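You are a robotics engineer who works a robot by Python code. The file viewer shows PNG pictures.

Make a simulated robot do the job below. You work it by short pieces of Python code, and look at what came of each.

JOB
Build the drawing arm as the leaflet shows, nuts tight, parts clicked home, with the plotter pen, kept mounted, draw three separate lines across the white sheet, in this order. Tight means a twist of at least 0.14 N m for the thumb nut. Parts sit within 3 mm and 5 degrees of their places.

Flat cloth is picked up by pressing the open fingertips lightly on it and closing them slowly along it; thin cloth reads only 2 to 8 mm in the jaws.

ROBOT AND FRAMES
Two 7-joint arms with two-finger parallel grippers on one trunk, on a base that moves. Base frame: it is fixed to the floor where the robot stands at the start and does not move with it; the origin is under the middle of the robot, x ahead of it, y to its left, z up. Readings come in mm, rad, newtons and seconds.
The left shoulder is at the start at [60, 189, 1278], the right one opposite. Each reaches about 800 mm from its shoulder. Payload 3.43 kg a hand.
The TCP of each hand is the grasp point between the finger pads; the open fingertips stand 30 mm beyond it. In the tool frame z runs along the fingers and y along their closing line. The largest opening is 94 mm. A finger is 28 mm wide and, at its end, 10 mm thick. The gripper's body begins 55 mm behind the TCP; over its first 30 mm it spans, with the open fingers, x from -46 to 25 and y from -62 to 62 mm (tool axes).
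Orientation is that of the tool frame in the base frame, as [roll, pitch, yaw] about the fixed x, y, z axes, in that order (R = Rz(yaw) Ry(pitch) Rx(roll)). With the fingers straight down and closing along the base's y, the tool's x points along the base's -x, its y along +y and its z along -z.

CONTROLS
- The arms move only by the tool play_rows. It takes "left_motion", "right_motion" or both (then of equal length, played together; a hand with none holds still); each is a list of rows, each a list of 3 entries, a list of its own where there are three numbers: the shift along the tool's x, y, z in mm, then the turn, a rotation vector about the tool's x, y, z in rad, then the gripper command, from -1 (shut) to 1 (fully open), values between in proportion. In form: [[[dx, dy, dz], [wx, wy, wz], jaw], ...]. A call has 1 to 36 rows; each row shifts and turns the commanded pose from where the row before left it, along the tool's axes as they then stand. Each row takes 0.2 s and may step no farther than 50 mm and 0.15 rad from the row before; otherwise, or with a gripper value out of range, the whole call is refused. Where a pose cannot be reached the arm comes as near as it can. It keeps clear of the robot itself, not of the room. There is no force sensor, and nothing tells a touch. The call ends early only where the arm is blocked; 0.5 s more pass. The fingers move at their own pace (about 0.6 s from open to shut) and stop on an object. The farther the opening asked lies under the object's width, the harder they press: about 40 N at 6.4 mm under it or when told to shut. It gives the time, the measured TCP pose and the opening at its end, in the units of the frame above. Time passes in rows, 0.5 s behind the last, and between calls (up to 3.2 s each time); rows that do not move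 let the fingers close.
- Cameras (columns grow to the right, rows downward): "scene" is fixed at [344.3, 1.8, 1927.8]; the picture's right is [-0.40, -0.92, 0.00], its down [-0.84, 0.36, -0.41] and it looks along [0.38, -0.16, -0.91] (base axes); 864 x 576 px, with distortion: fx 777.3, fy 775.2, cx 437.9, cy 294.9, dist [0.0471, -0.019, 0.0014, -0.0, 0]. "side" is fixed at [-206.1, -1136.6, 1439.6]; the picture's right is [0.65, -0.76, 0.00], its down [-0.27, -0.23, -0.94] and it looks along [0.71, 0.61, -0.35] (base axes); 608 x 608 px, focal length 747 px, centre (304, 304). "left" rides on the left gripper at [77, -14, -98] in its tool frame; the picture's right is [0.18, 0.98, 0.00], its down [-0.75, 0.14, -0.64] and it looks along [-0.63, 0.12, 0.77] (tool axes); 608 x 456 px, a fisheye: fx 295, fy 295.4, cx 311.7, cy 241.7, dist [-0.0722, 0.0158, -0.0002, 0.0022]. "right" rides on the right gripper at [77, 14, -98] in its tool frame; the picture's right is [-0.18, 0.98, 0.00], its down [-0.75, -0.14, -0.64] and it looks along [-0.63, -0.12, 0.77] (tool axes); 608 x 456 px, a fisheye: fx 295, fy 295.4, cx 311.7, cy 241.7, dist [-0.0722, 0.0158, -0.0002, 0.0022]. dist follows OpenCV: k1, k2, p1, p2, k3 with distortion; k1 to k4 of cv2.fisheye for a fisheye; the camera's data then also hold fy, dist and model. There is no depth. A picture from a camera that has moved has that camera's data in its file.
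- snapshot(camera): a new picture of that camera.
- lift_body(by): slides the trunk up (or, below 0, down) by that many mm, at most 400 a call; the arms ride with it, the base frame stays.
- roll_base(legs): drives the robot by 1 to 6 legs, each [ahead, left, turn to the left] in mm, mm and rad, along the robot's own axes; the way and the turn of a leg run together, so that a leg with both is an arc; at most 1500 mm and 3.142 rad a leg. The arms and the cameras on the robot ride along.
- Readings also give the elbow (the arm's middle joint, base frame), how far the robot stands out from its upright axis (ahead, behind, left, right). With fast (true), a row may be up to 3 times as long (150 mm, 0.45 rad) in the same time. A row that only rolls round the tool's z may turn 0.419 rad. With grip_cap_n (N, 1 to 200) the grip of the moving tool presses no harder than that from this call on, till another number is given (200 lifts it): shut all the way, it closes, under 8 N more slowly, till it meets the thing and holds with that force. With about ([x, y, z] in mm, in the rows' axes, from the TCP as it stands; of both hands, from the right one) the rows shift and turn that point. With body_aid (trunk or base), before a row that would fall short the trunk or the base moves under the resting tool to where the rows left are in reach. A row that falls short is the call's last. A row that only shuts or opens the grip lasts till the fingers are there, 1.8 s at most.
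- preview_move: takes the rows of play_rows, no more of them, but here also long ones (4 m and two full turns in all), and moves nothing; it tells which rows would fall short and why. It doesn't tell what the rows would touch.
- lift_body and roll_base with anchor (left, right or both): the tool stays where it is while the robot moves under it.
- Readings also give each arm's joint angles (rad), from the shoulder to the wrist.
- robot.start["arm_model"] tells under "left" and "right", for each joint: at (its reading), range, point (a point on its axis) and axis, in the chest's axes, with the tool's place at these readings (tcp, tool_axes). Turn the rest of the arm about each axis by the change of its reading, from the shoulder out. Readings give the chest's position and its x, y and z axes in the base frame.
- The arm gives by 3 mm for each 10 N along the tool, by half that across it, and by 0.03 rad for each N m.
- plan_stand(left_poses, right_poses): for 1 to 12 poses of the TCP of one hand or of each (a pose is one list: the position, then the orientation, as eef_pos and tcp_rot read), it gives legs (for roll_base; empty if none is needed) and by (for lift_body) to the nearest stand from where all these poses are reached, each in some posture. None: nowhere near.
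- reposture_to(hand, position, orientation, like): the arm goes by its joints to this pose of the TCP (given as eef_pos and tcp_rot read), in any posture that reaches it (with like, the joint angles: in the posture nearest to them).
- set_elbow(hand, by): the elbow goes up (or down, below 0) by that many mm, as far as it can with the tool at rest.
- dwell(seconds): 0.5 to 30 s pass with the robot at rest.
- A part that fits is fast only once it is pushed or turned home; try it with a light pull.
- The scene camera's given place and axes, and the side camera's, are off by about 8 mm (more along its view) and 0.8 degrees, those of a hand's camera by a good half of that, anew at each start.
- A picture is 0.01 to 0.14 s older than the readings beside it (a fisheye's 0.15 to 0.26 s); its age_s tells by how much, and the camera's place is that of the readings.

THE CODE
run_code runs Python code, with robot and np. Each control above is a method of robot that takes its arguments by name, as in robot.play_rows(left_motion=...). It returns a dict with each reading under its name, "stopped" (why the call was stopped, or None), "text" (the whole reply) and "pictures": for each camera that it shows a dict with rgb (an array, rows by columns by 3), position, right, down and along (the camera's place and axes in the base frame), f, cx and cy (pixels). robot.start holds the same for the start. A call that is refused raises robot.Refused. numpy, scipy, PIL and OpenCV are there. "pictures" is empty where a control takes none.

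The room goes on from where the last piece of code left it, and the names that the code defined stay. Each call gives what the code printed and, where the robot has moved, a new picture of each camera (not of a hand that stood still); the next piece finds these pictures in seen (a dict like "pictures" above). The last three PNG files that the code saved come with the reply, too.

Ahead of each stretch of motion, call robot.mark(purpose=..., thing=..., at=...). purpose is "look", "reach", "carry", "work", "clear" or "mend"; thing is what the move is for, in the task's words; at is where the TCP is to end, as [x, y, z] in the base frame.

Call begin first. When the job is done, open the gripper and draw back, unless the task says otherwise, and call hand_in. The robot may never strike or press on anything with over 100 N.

Request:
begin()

```text
The code runs in /workdir/runs/start0.
t: 0.0
left_eef_pos: [437.7, -38.5, 1070.1]
left_tcp_rot: [-3.14, 0.0, -3.141]
left_width: 94.0
left_joint angles: [-0.541, 0.66, 0.278, 1.55, 0.0, 0.654, 0.541]
left_elbow: [268.7, 65.2, 1468.0]
right_eef_pos: [309.4, -275.3, 1135.5]
right_tcp_rot: [3.141, -0.002, 3.141]
right_width: 94.0
right_joint angles: [0.332, 0.094, 0.316, 2.267, 0.0, 0.464, -0.332]
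right_elbow: [161.6, -223.9, 1568.1]
trunk travel left (down, up): [-850.0, 140.0]
robot x, y, heading: [-2.3, 0.2, 0.002]
stands out: [492.0, 230.0, 278.0, 337.0]
chest position: [2.3, -2.1, 1277.5]
chest axes: [[1.0, 0.0, -0.0013], [0.0, 1.0, 0.0009], [0.0013, -0.0009, 1.0]]
at 0 s; pictures: scene, right, left, side
```

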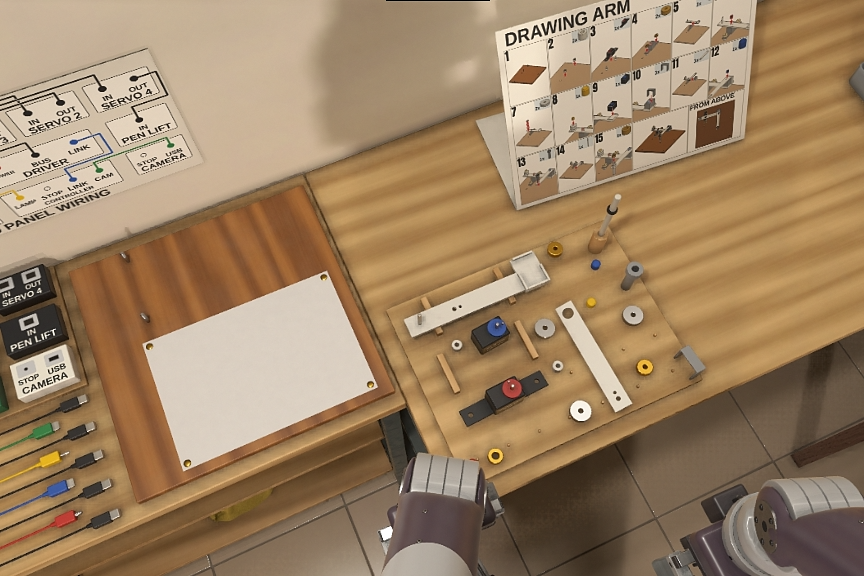

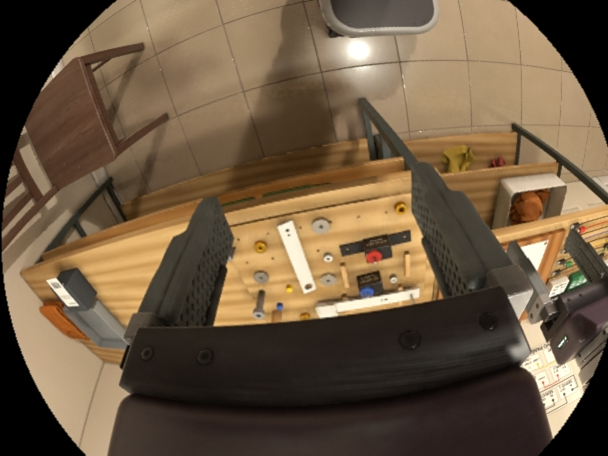

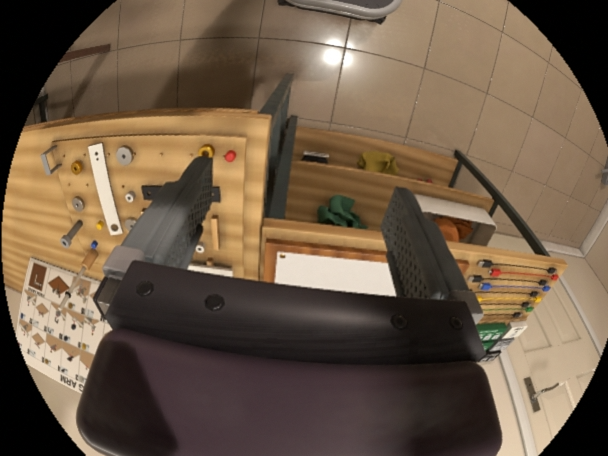

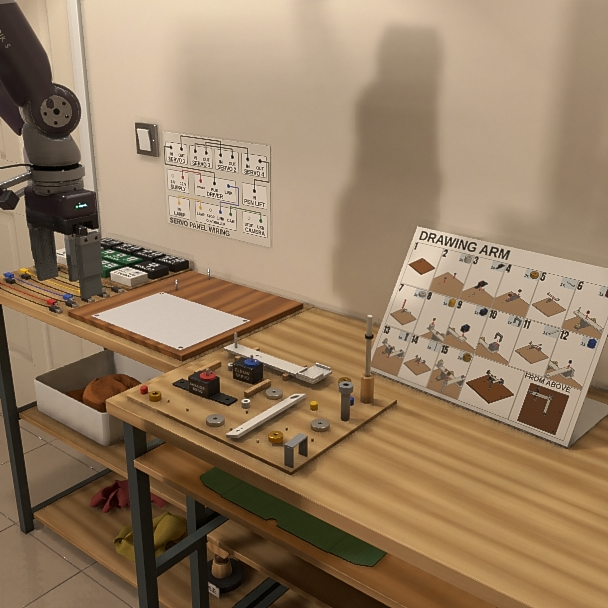

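```python
import numpy as np, cv2, os
from PIL import Image
print(os.getcwd())
print(robot.start.keys())
P=robot.start['pictures']
for k,v in P.items():
    print(k,{a:(b if a!='rgb' else b.shape) for a,b in v.items()})
    Image.fromarray(v['rgb']).save(f'start_{k}.png')
print(robot.start['arm_model'])
def crop(img,box,s,name):
    im=Image.fromarray(img).crop(box); im=im.resize((im.width*s,im.height*s),Image.LANCZOS); im.save(name)
crop(P['scene']['rgb'],(470,0,780,220),5,'a.png')
crop(P['side']['rgb'],(360,215,608,455),5,'b.png')
crop(P['scene']['rgb'],(380,180,720,500),4,'c.png')
```

```text
/workdir/runs/start0
dict_keys(['stopped', 'text', 't', 'left_eef_pos', 'left_tcp_rot', 'left_width', 'left_joint angles', 'left_elbow', 'right_eef_pos', 'right_tcp_rot', 'right_width', 'right_joint angles', 'right_elbow', 'trunk travel left (down, up)', 'robot x, y, heading', 'stands out', 'chest position', 'chest axes', 'pictures', 'arm_model'])
scene {'position': array([3.4430e+02, 1.8000e+00, 1.9278e+03]), 'right': array([-0.3979, -0.9174,  0.    ]), 'down': array([-0.8363,  0.3627, -0.4111]), 'along': array([ 0.3772, -0.1636, -0.9116]), 'f': 777.3, 'cx': 437.9, 'cy': 294.9, 'fy': 775.2, 'dist': array([ 0.0471, -0.019 ,  0.0014, -0.    ,  0.    ]), 'model': 'radial', 'age_s': 0.105, 'rgb': (576, 864, 3)}
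right {'position': array([ 234.5, -260. , 1233.1]), 'right': array([1.841e-01, 9.829e-01, 9.000e-04]), 'down': array([ 0.7548, -0.1419,  0.6403]), 'along': array([ 0.6295, -0.1172, -0.7681]), 'f': 295.0, 'cx': 311.7, 'cy': 241.7, 'fy': 295.4, 'dist': array([-0.0722,  0.0158, -0.0002,  0.0022]), 'model': 'fisheye', 'age_s': 0.232, 'rgb': (456, 608, 3)}
left {'position': array([ 361.5,  -52.4, 1168.4]), 'right': array([-1.848e-01,  9.828e-01, -7.000e-04]), 'down': array([0.7528, 0.142 , 0.6428]), 'along': array([ 0.6319,  0.1183, -0.766 ]), 'f': 295.0, 'cx': 311.7, 'cy': 241.7, 'fy': 295.4, 'dist': array([-0.0722,  0.0158, -0.0002,  0.0022]), 'model': 'fisheye', 'age_s': 0.204, 'rgb': (456, 608, 3)}
side {'position': array([ -206.1, -1136.6,  1439.6]), 'right': array([ 0.6524, -0.7579,  0.    ]), 'down': array([-0.2681, -0.2308, -0.9353]), 'along': array([ 0.7089,  0.6102, -0.3537]), 'f': 747.1, 'cx': 304.0, 'cy': 304.0, 'age_s': 0.09, 'rgb': (608, 608, 3)}
{'left': {'at': [-0.54123, 0.65921, 0.27663, 1.54915, -0.00052, 0.65415, 0.54158], 'range': [[-2.25147, 2.25147], [-0.31416, 2.70526], [-0.45379, 1.65806], [0.03491, 2.56563], [-2.86234, 2.86234], [-2.00713, 0.95993], [-3.00197, 3.00197]], 'point': [[58.4, 189.9, -99.7], [58.3, 190.0, 0.3], [141.5, 140.0, 126.0], [268.6, 63.7, 192.4], [337.4, 22.3, 145.2], [433.9, -35.7, -0.4], [434.1, -35.8, -70.4]], 'axis': [[-0.0013, 0.0009, 1.0], [0.5151, 0.8571, -0.0001], [0.5151, 0.8571, -0.0001], [0.5151, 0.8571, -0.0001], [-0.5242, 0.3151, 0.7912], [0.5155, 0.8569, 0.0002], [-0.0035, 0.0019, 1.0]], 'slides': [False, False, False, False, False, False, False], 'tcp': [434.6, -36.1, -205.4], 'tool_axes': [[-1.0, 0.0, -0.0035], [0.0, 1.0, -0.0019], [0.0035, -0.0019, -1.0]]}, 'right': {'at': [0.33126, 0.0946, 0.31573, 2.26701, 0.00017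, 0.46373, -0.33161], 'range': [[-2.25147, 2.25147], [-0.31416, 2.70526], [-0.45379, 1.65806], [0.03491, 2.56563], [-2.86234, 2.86234], [-2.00713, 0.95993], [-3.00197, 3.00197]], 'point': [[58.4, -187.7, -99.3], [58.3, -187.6, 0.7], [72.3, -192.4, 158.7], [162.1, -223.2, 290.6], [228.1, -245.9, 228.9], [306.2, -272.9, 64.5], [306.3, -272.9, -5.5]], 'axis': [[0.0013, -0.0009, -1.0], [0.3252, 0.9456, -0.0004], [0.3252, 0.9456, -0.0004], [0.3252, 0.9456, -0.0004], [0.4245, -0.1464, -0.8935], [0.3254, 0.9456, -0.0003], [0.0017, -0.001, -1.0]], 'slides': [False, False, False, False, False, False, False], 'tcp': [306.5, -273.1, -140.5], 'tool_axes': [[-1.0, -0.0001, -0.0017], [-0.0001, 1.0, -0.001], [0.0017, -0.001, -1.0]]}}
at 0 s; pictures: a.png, b.png, c.png
```

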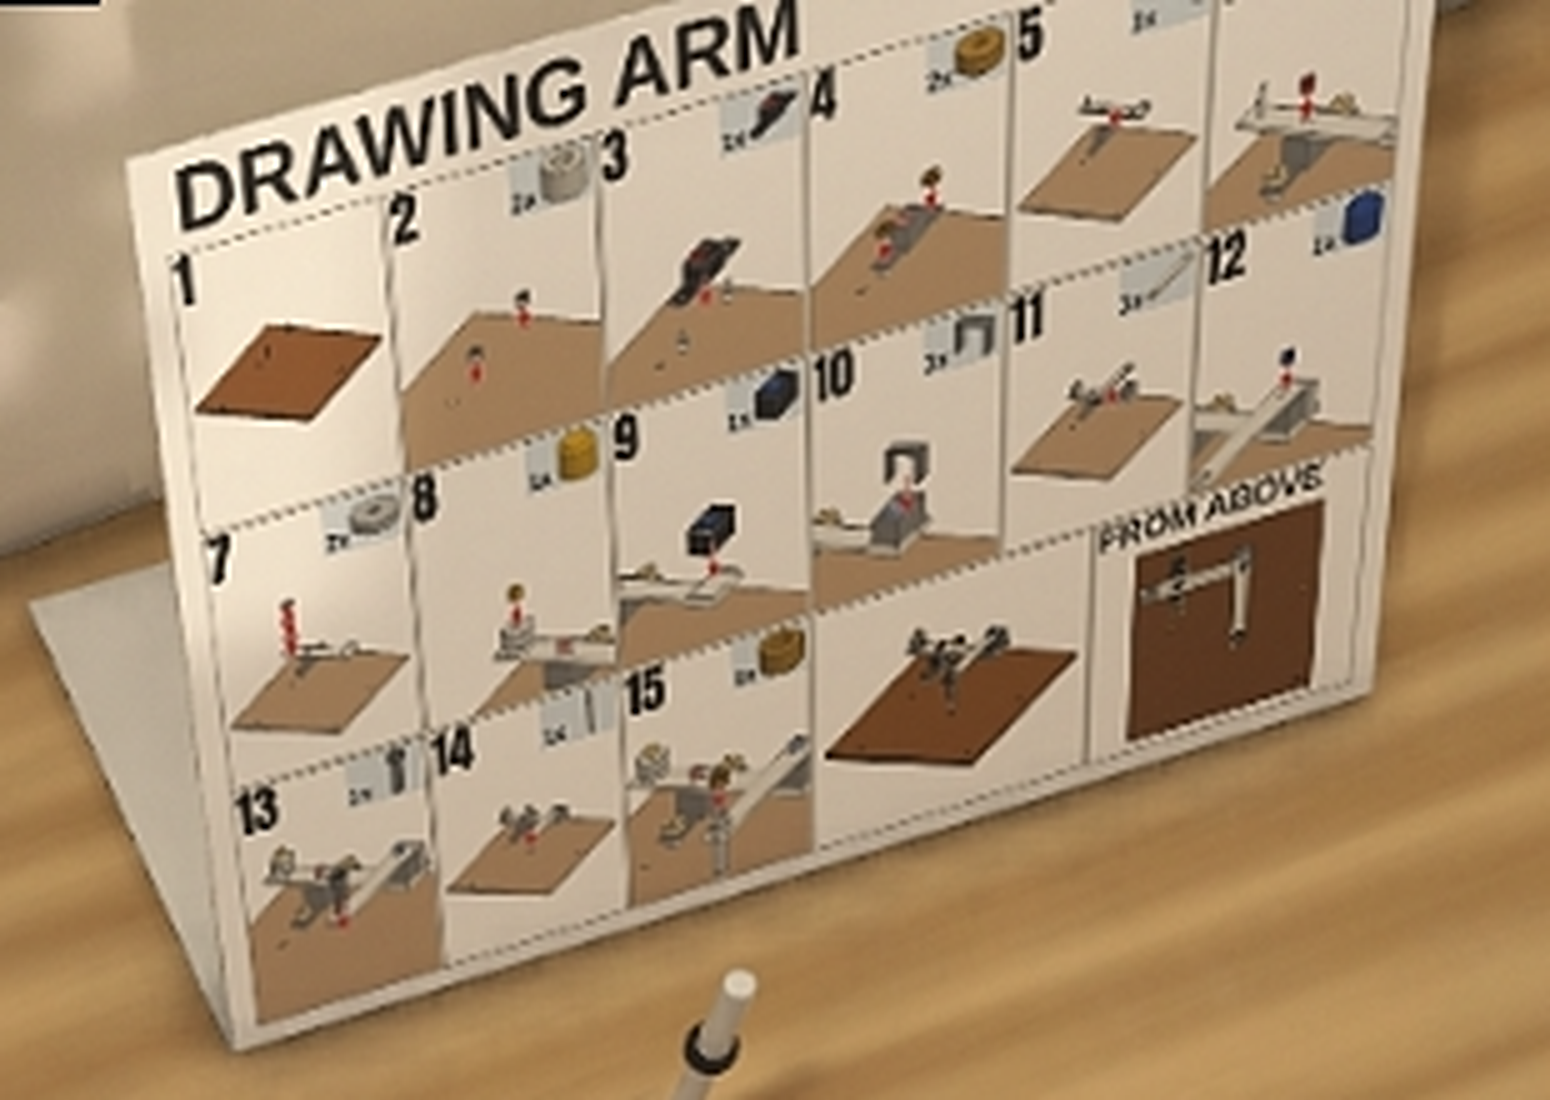

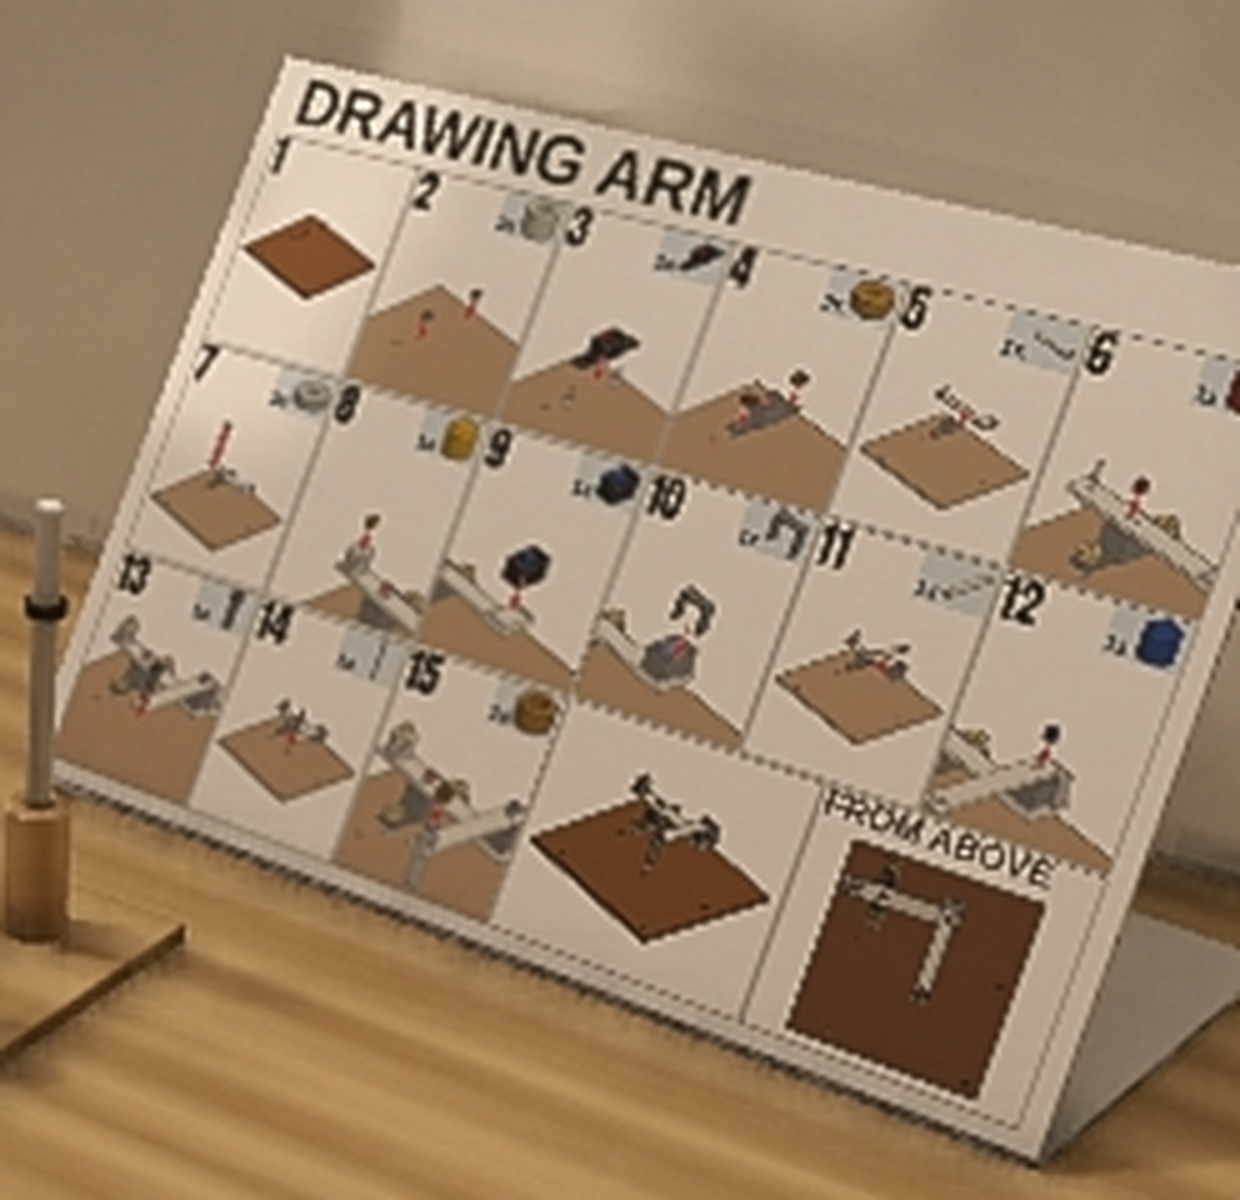

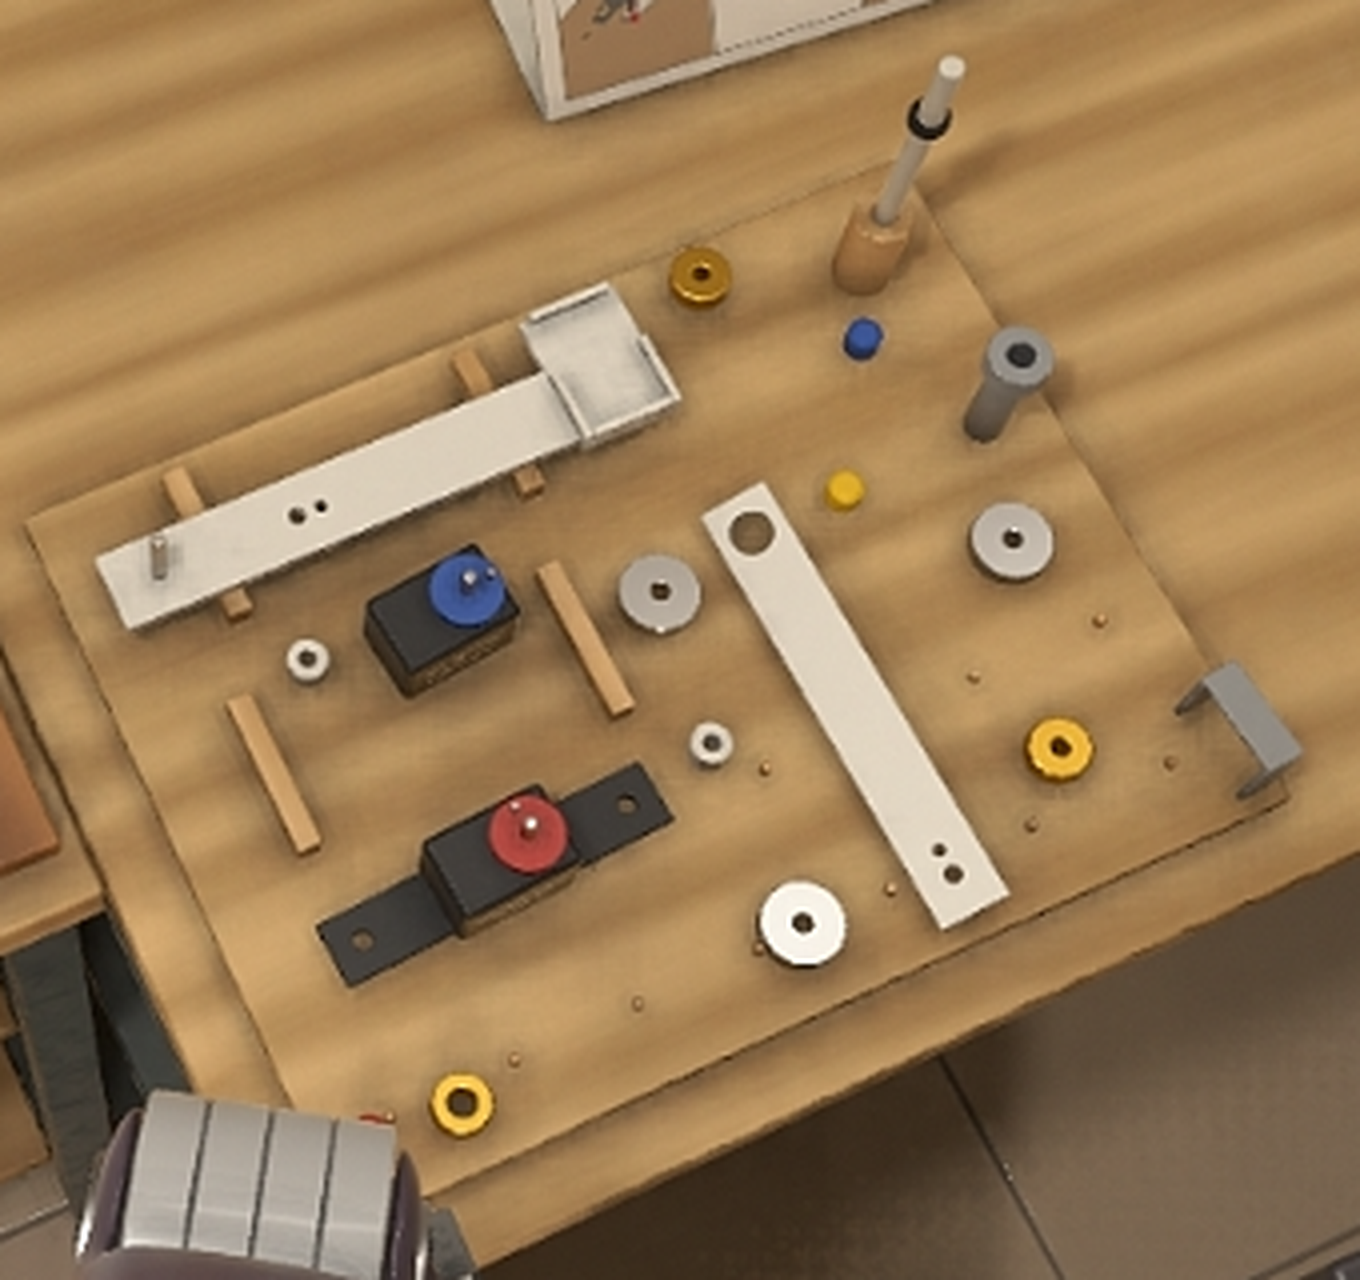

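```python
crop(P['side']['rgb'],(130,300,410,480),6,'a.png')
crop(P['scene']['rgb'],(50,170,420,510),4,'b.png')
crop(P['left']['rgb'],(0,120,260,400),5,'c.png')
```

```text
at 0 s; pictures: a.png, b.png, c.png
```

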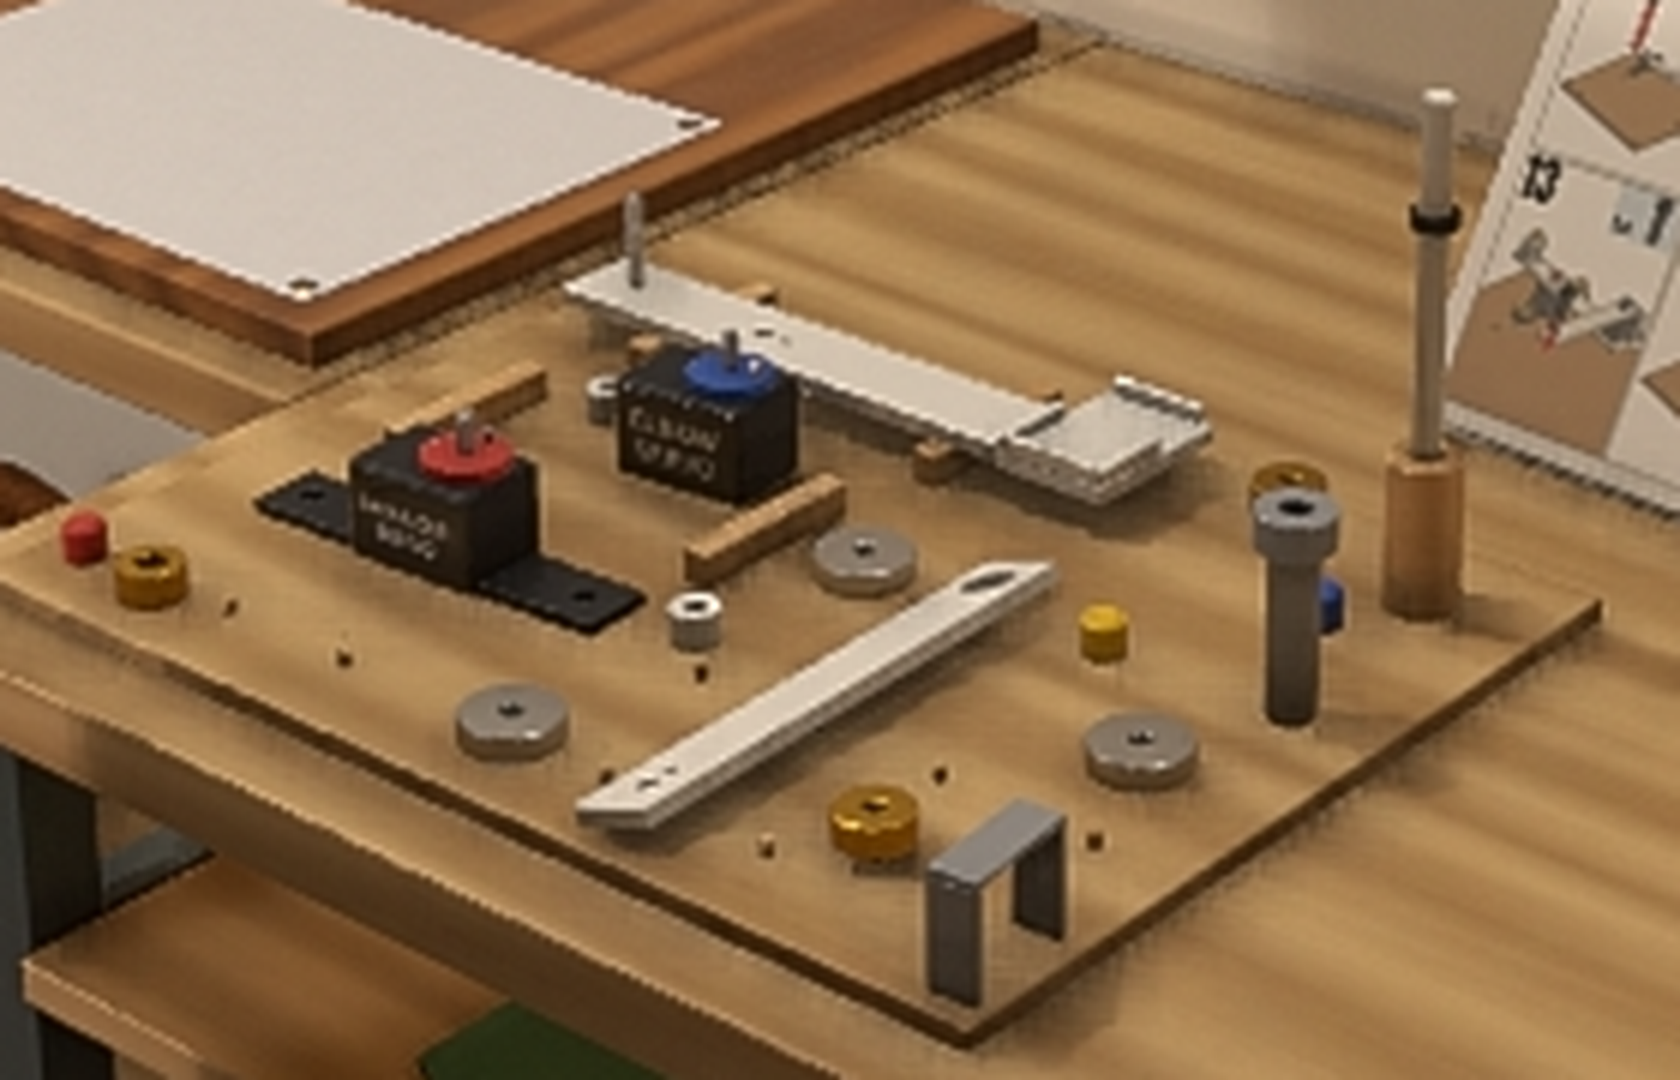

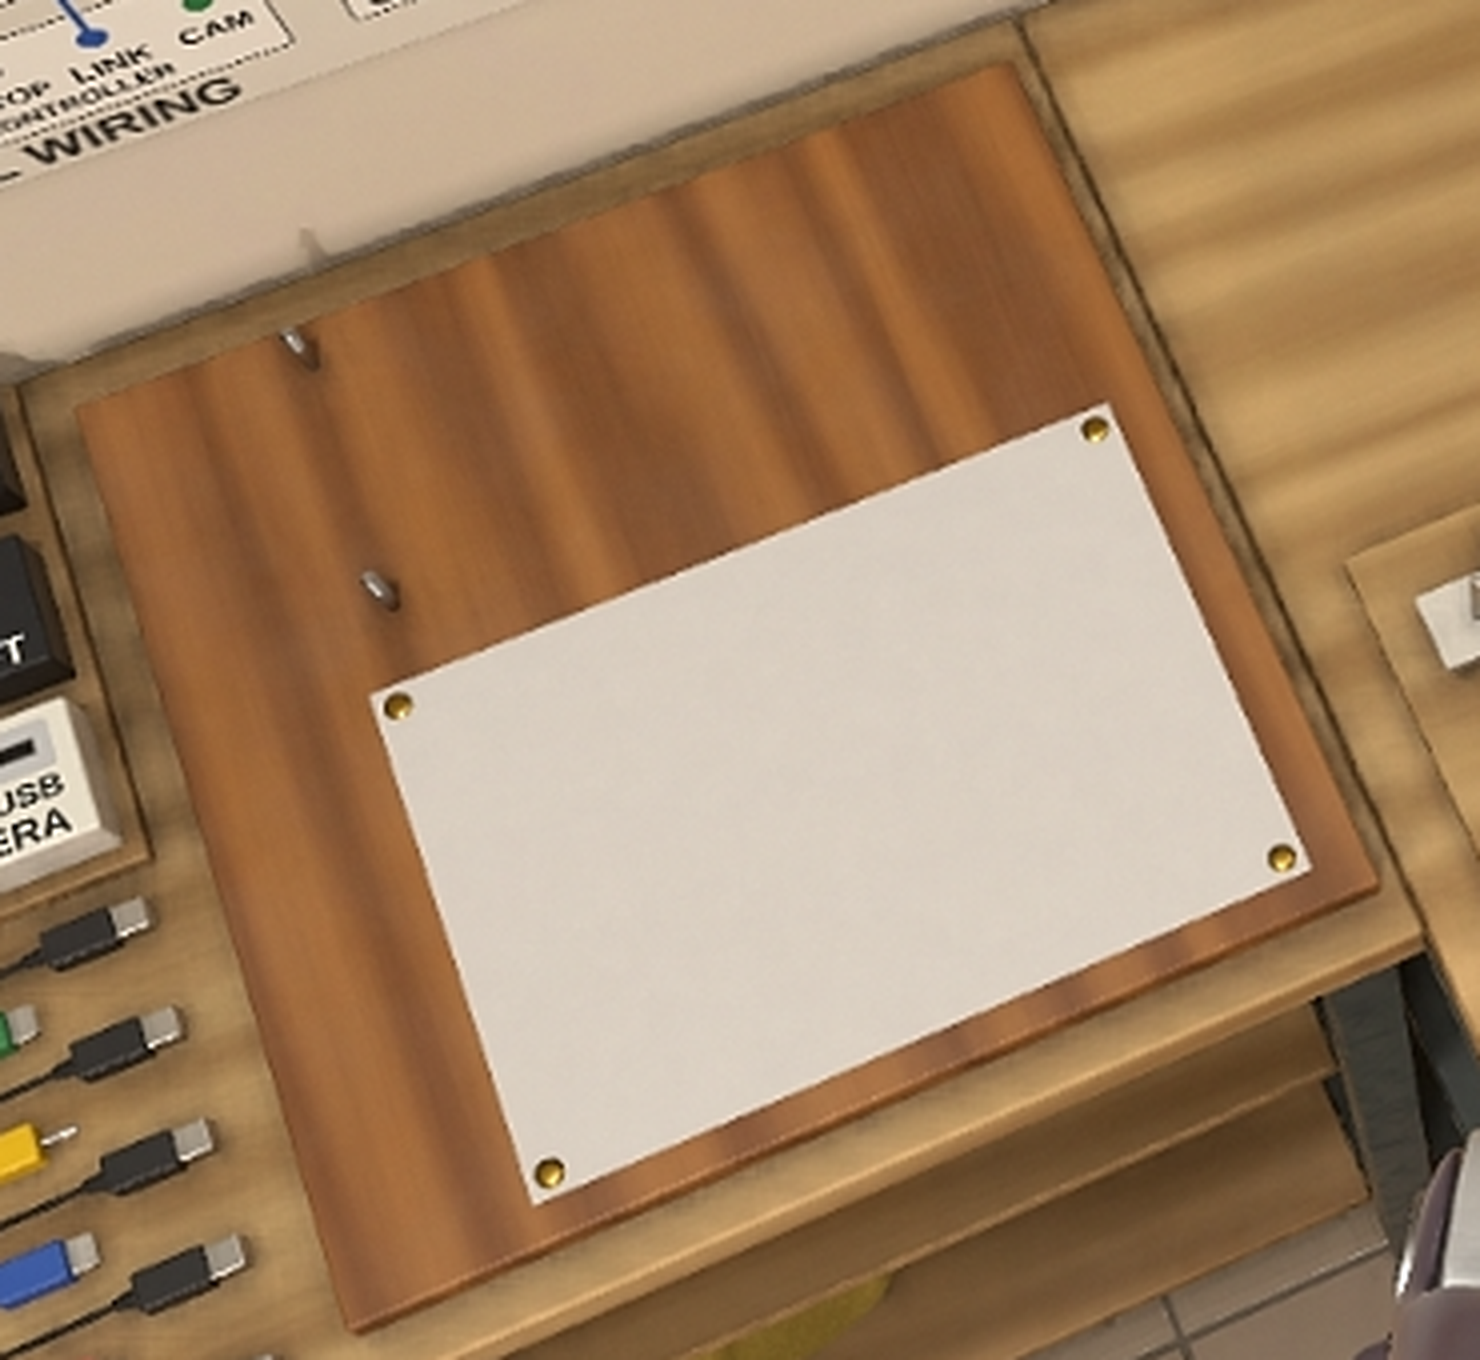

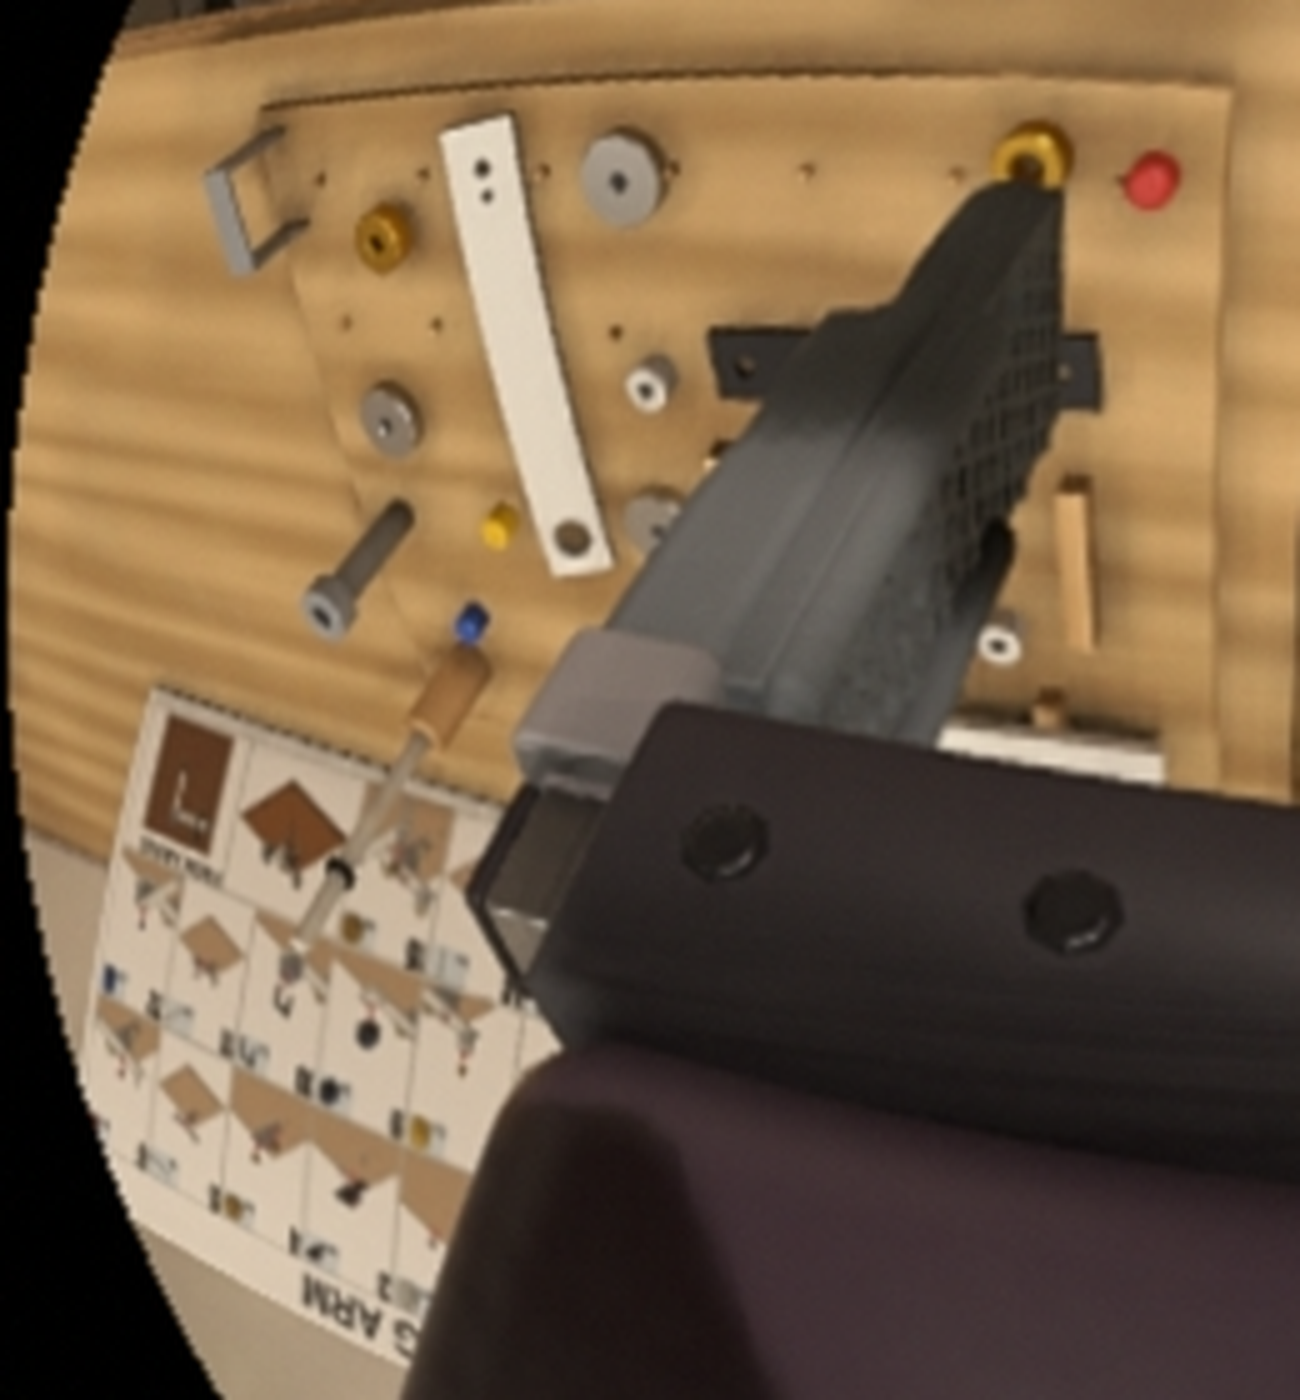

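```python
import time
print(robot.start['text'])
print([m for m in dir(robot) if not m.startswith('_')])
from scipy.spatial.transform import Rotation as Rot
from scipy.optimize import least_squares
np.set_printoptions(precision=2,suppress=True,linewidth=160)
def camR(c): 
    R=np.array([c['right'],c['down'],c['along']],float).T
    U,S,Vt=np.linalg.svd(R); return U@Vt
def proj(c,X):
    X=np.atleast_2d(np.array(X,float)); p=(X-c['position'])@camR(c)
    fx=c['f']; fy=c.get('fy',fx)
    if c.get('model')=='fisheye':
        r=np.hypot(p[:,0],p[:,1]); th=np.arctan2(r,p[:,2]); k=c['dist']
        td=th*(1+k[0]*th**2+k[1]*th**4+k[2]*th**6+k[3]*th**8)
        s=td/np.maximum(r,1e-9); x=p[:,0]*s; y=p[:,1]*s
    else:
        x=p[:,0]/p[:,2]; y=p[:,1]/p[:,2]
        if 'dist' in c:
            k1,k2,p1,p2,k3=c['dist']; r2=x*x+y*y; d=1+k1*r2+k2*r2**2+k3*r2**3
            x,y=x*d+2*p1*x*y+p2*(r2+2*x*x), y*d+p1*(r2+2*y*y)+2*p2*x*y
    return np.stack([fx*x+c['cx'],fy*y+c['cy']],1)
def ray(c,uv):
    fx=c['f']; fy=c.get('fy',fx)
    x=(uv[0]-c['cx'])/fx; y=(uv[1]-c['cy'])/fy
    if c.get('model')=='fisheye':
        td=np.hypot(x,y); th=td; k=c['dist']
        for _ in range(30):
            th=td/(1+k[0]*th**2+k[1]*th**4+k[2]*th**6+k[3]*th**8)
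        d=np.array([np.sin(th)*x/max(td,1e-9),np.sin(th)*y/max(td,1e-9),np.cos(th)])
    else:
        if 'dist' in c:
            k1,k2,p1,p2,k3=c['dist']; x0,y0=x,y
            for _ in range(20):
                r2=x*x+y*y; dd=1+k1*r2+k2*r2**2+k3*r2**3
                x=(x0-2*p1*x*y-p2*(r2+2*x*x))/dd; y=(y0-p1*(r2+2*y*y)-2*p2*x*y)/dd
        d=np.array([x,y,1.]); d/=np.linalg.norm(d)
    return camR(c)@d
def onz(c,uv,z):
    d=ray(c,uv); o=np.array(c['position']); return o+d*(z-o[2])/d[2]
def tri(obs):
    A=np.zeros((3,3)); b=np.zeros(3)
    for c,uv in obs:
        d=ray(c,uv); M=np.eye(3)-np.outer(d,d); A+=M; b+=M@c['position']
    X=np.linalg.solve(A,b)
    return X,[np.round(proj(c,X)[0]-np.array(uv),1) for c,uv in obs]
def cp(x,y,x0,y0,s): return (x0+(x+.5)/s-.5,y0+(y+.5)/s-.5)
sc=lambda x,y:cp(x,y,380,180,4); sd=lambda x,y:cp(x,y,130,300,6); lf=lambda x,y:cp(x,y,0,120,5); sb=lambda x,y:cp(x,y,50,170,4)
O={'pen top':(sc(951,68),sd(1438,96),lf(297,945)),
'sleeve top':(sc(1021,355),sd(1296,507),lf(322,612)),
'w1':(sc(802,922),sd(512,709),lf(619,182)),
'w2':(sc(660,591),sd(864,549),lf(657,530)),
'w3':(sc(1013,539),sd(1141,738),lf(384,425)),
'nutA':(sc(1060,747),sd(875,805),lf(377,243)),
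'collar':(sc(462,1103),sd(150,559),lf(1027,168)),
'sp1':(sc(711,743),sd(695,604),lf(646,391)),
'ycap':(sc(845,488),sd(1103,617),lf(497,532)),
'fa big':(sc(751,532),sd(988,580),lf(572,538)),
'fa hole':(sc(953,874),sd(648,783),lf(482,168)),
}
for k,(a,b,c_) in O.items():
    print(k,tri([(P['scene'],a),(P['side'],b)])[0],tri([(P['scene'],a),(P['side'],b),(P['left'],c_)]))
for k,a,b in [('sh shaft',sc(530,823),sd(465,412)),('el shaft',sc(469,578),sd(730,332)),('post',sc(158,540),sd(633,195)),('sh hole',sc(626,803),sd(585,597)),('sh hole2',sc(362,940),sd(312,495)),('traycorner',sc(1288,797),sd(965,1030)),('pin1',sb(1281,857),sd(303,287)),('pin2',sb(1095,429),sd(690,122)),('board c',sb(1378,885),sd(312,338)),('board c2',sb(1012,62),sd(1036,20))]:
    print(k,tri([(P['scene'],a),(P['side'],b)]))
```

```text
t: 0.0
left_eef_pos: [437.7, -38.5, 1070.1]
left_tcp_rot: [-3.14, 0.0, -3.141]
left_width: 94.0
left_joint angles: [-0.541, 0.66, 0.278, 1.55, 0.0, 0.654, 0.541]
left_elbow: [268.7, 65.2, 1468.0]
right_eef_pos: [309.4, -275.3, 1135.5]
right_tcp_rot: [3.141, -0.002, 3.141]
right_width: 94.0
right_joint angles: [0.332, 0.094, 0.316, 2.267, 0.0, 0.464, -0.332]
right_elbow: [161.6, -223.9, 1568.1]
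trunk travel left (down, up): [-850.0, 140.0]
robot x, y, heading: [-2.3, 0.2, 0.002]
stands out: [492.0, 230.0, 278.0, 337.0]
chest position: [2.3, -2.1, 1277.5]
chest axes: [[1.0, 0.0, -0.0013], [0.0, 1.0, 0.0009], [0.0013, -0.0009, 1.0]]
['Refused', 'start']
pen top [ 768.06 -455.36  977.34] (array([ 769.37, -454.65,  974.79]), [array([-3.2,  7.3]), array([ 5. , -2.3]), array([-0.8,  0.8])])
sleeve top [ 691.75 -466.63  880.12] (array([ 692.45, -465.89,  876.96]), [array([-2.7,  7.4]), array([ 5.1, -1.7]), array([-1. ,  1.3])])
w1 [ 541.4  -307.95  820.96] (array([ 540.48, -307.63,  819.53]), [array([-0.8,  7.7]), array([ 5. , -1.5]), array([-0.7,  1.8])])
w2 [ 676.77 -317.56  822.46] (array([ 676.17, -317.18,  819.94]), [array([-1.5,  8.2]), array([ 5.2, -1.5]), array([-0.7,  2. ])])
w3 [ 643.5  -451.59  822.17] (array([ 643.69, -451.05,  820.24]), [array([-1.9,  7. ]), array([ 5.2, -2.1]), array([-0.7,  0.9])])
nutA [ 562.76 -425.42  826.12] (array([ 562.7 , -424.81,  824.21]), [array([-1.6,  6.8]), array([ 4.9, -1.7]), array([-0.8,  1.1])])
collar [ 529.27 -165.61  824.09] (array([ 527.32, -165.94,  823.11]), [array([0. , 8.9]), array([ 5. , -1.1]), array([-0.5,  2.9])])
sp1 [ 614.59 -307.48  824.79] (array([ 614.11, -306.96,  822.79]), [array([-1.3,  7.7]), array([ 5. , -1.5]), array([-0.8,  1.6])])
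ycap [ 686.85 -401.68  824.84] (array([ 687.33, -400.71,  821.79]), [array([-2.4,  7.4]), array([ 5. , -1.6]), array([-1. ,  1.3])])
fa big [ 684.53 -360.09  823.7 ] (array([ 684.4 , -359.55,  821.3 ]), [array([-1.8,  7.9]), array([ 5.2, -1.8]), array([-0.7,  1.5])])
fa hole [ 535.94 -366.86  822.14] (array([ 535.49, -366.41,  820.7 ]), [array([-1.1,  7.1]), array([ 5. , -1.6]), array([-0.7,  1.2])])
sh shaft (array([ 603.37, -223.87,  864.1 ]), [array([-0.9,  7.1]), array([ 5.3, -2.3])])
el shaft (array([ 696.36, -243.33,  864.64]), [array([-1.2,  7.3]), array([ 5.3, -2.6])])
post (array([ 754.05, -143.5 ,  865.41]), [array([-1.4,  8.3]), array([ 5.6, -2.8])])
sh hole (array([ 607.35, -269.67,  817.07]), [array([-1. ,  7.4]), array([ 5.7, -2.6])])
sh hole2 (array([ 598.37, -158.12,  817.1 ]), [array([-0.9,  7.7]), array([ 5.7, -2.3])])
traycorner (array([ 515.56, -499.2 ,  811.09]), [array([-0.9,  6. ]), array([ 5.4, -2.7])])
pin1 (array([697.71, -39.96, 820.31]), [array([-1.2,  8.7]), array([ 5.9, -2.4])])
pin2 (array([888.31, -36.11, 823.34]), [array([-1.5,  8.7]), array([ 5.5, -2.9])])
board c (array([675.13, -69.47, 817.51]), [array([-1.1,  8.1]), array([ 5.6, -2.3])])
board c2 (array([1058.04,  -61.09,  823.81]), [array([-1.8,  9.7]), array([ 5.8, -3.6])])
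at 0 s; pictures: none, as the robot has not moved
```

```python
crop(P['right']['rgb'],(210,150,460,335),6,'a.png')
crop(P['side']['rgb'],(0,150,320,380),5,'b.png')
crop(P['left']['rgb'],(220,0,600,330),4,'c.png')
```

```text
at 0 s; pictures: a.png, b.png, c.png
```

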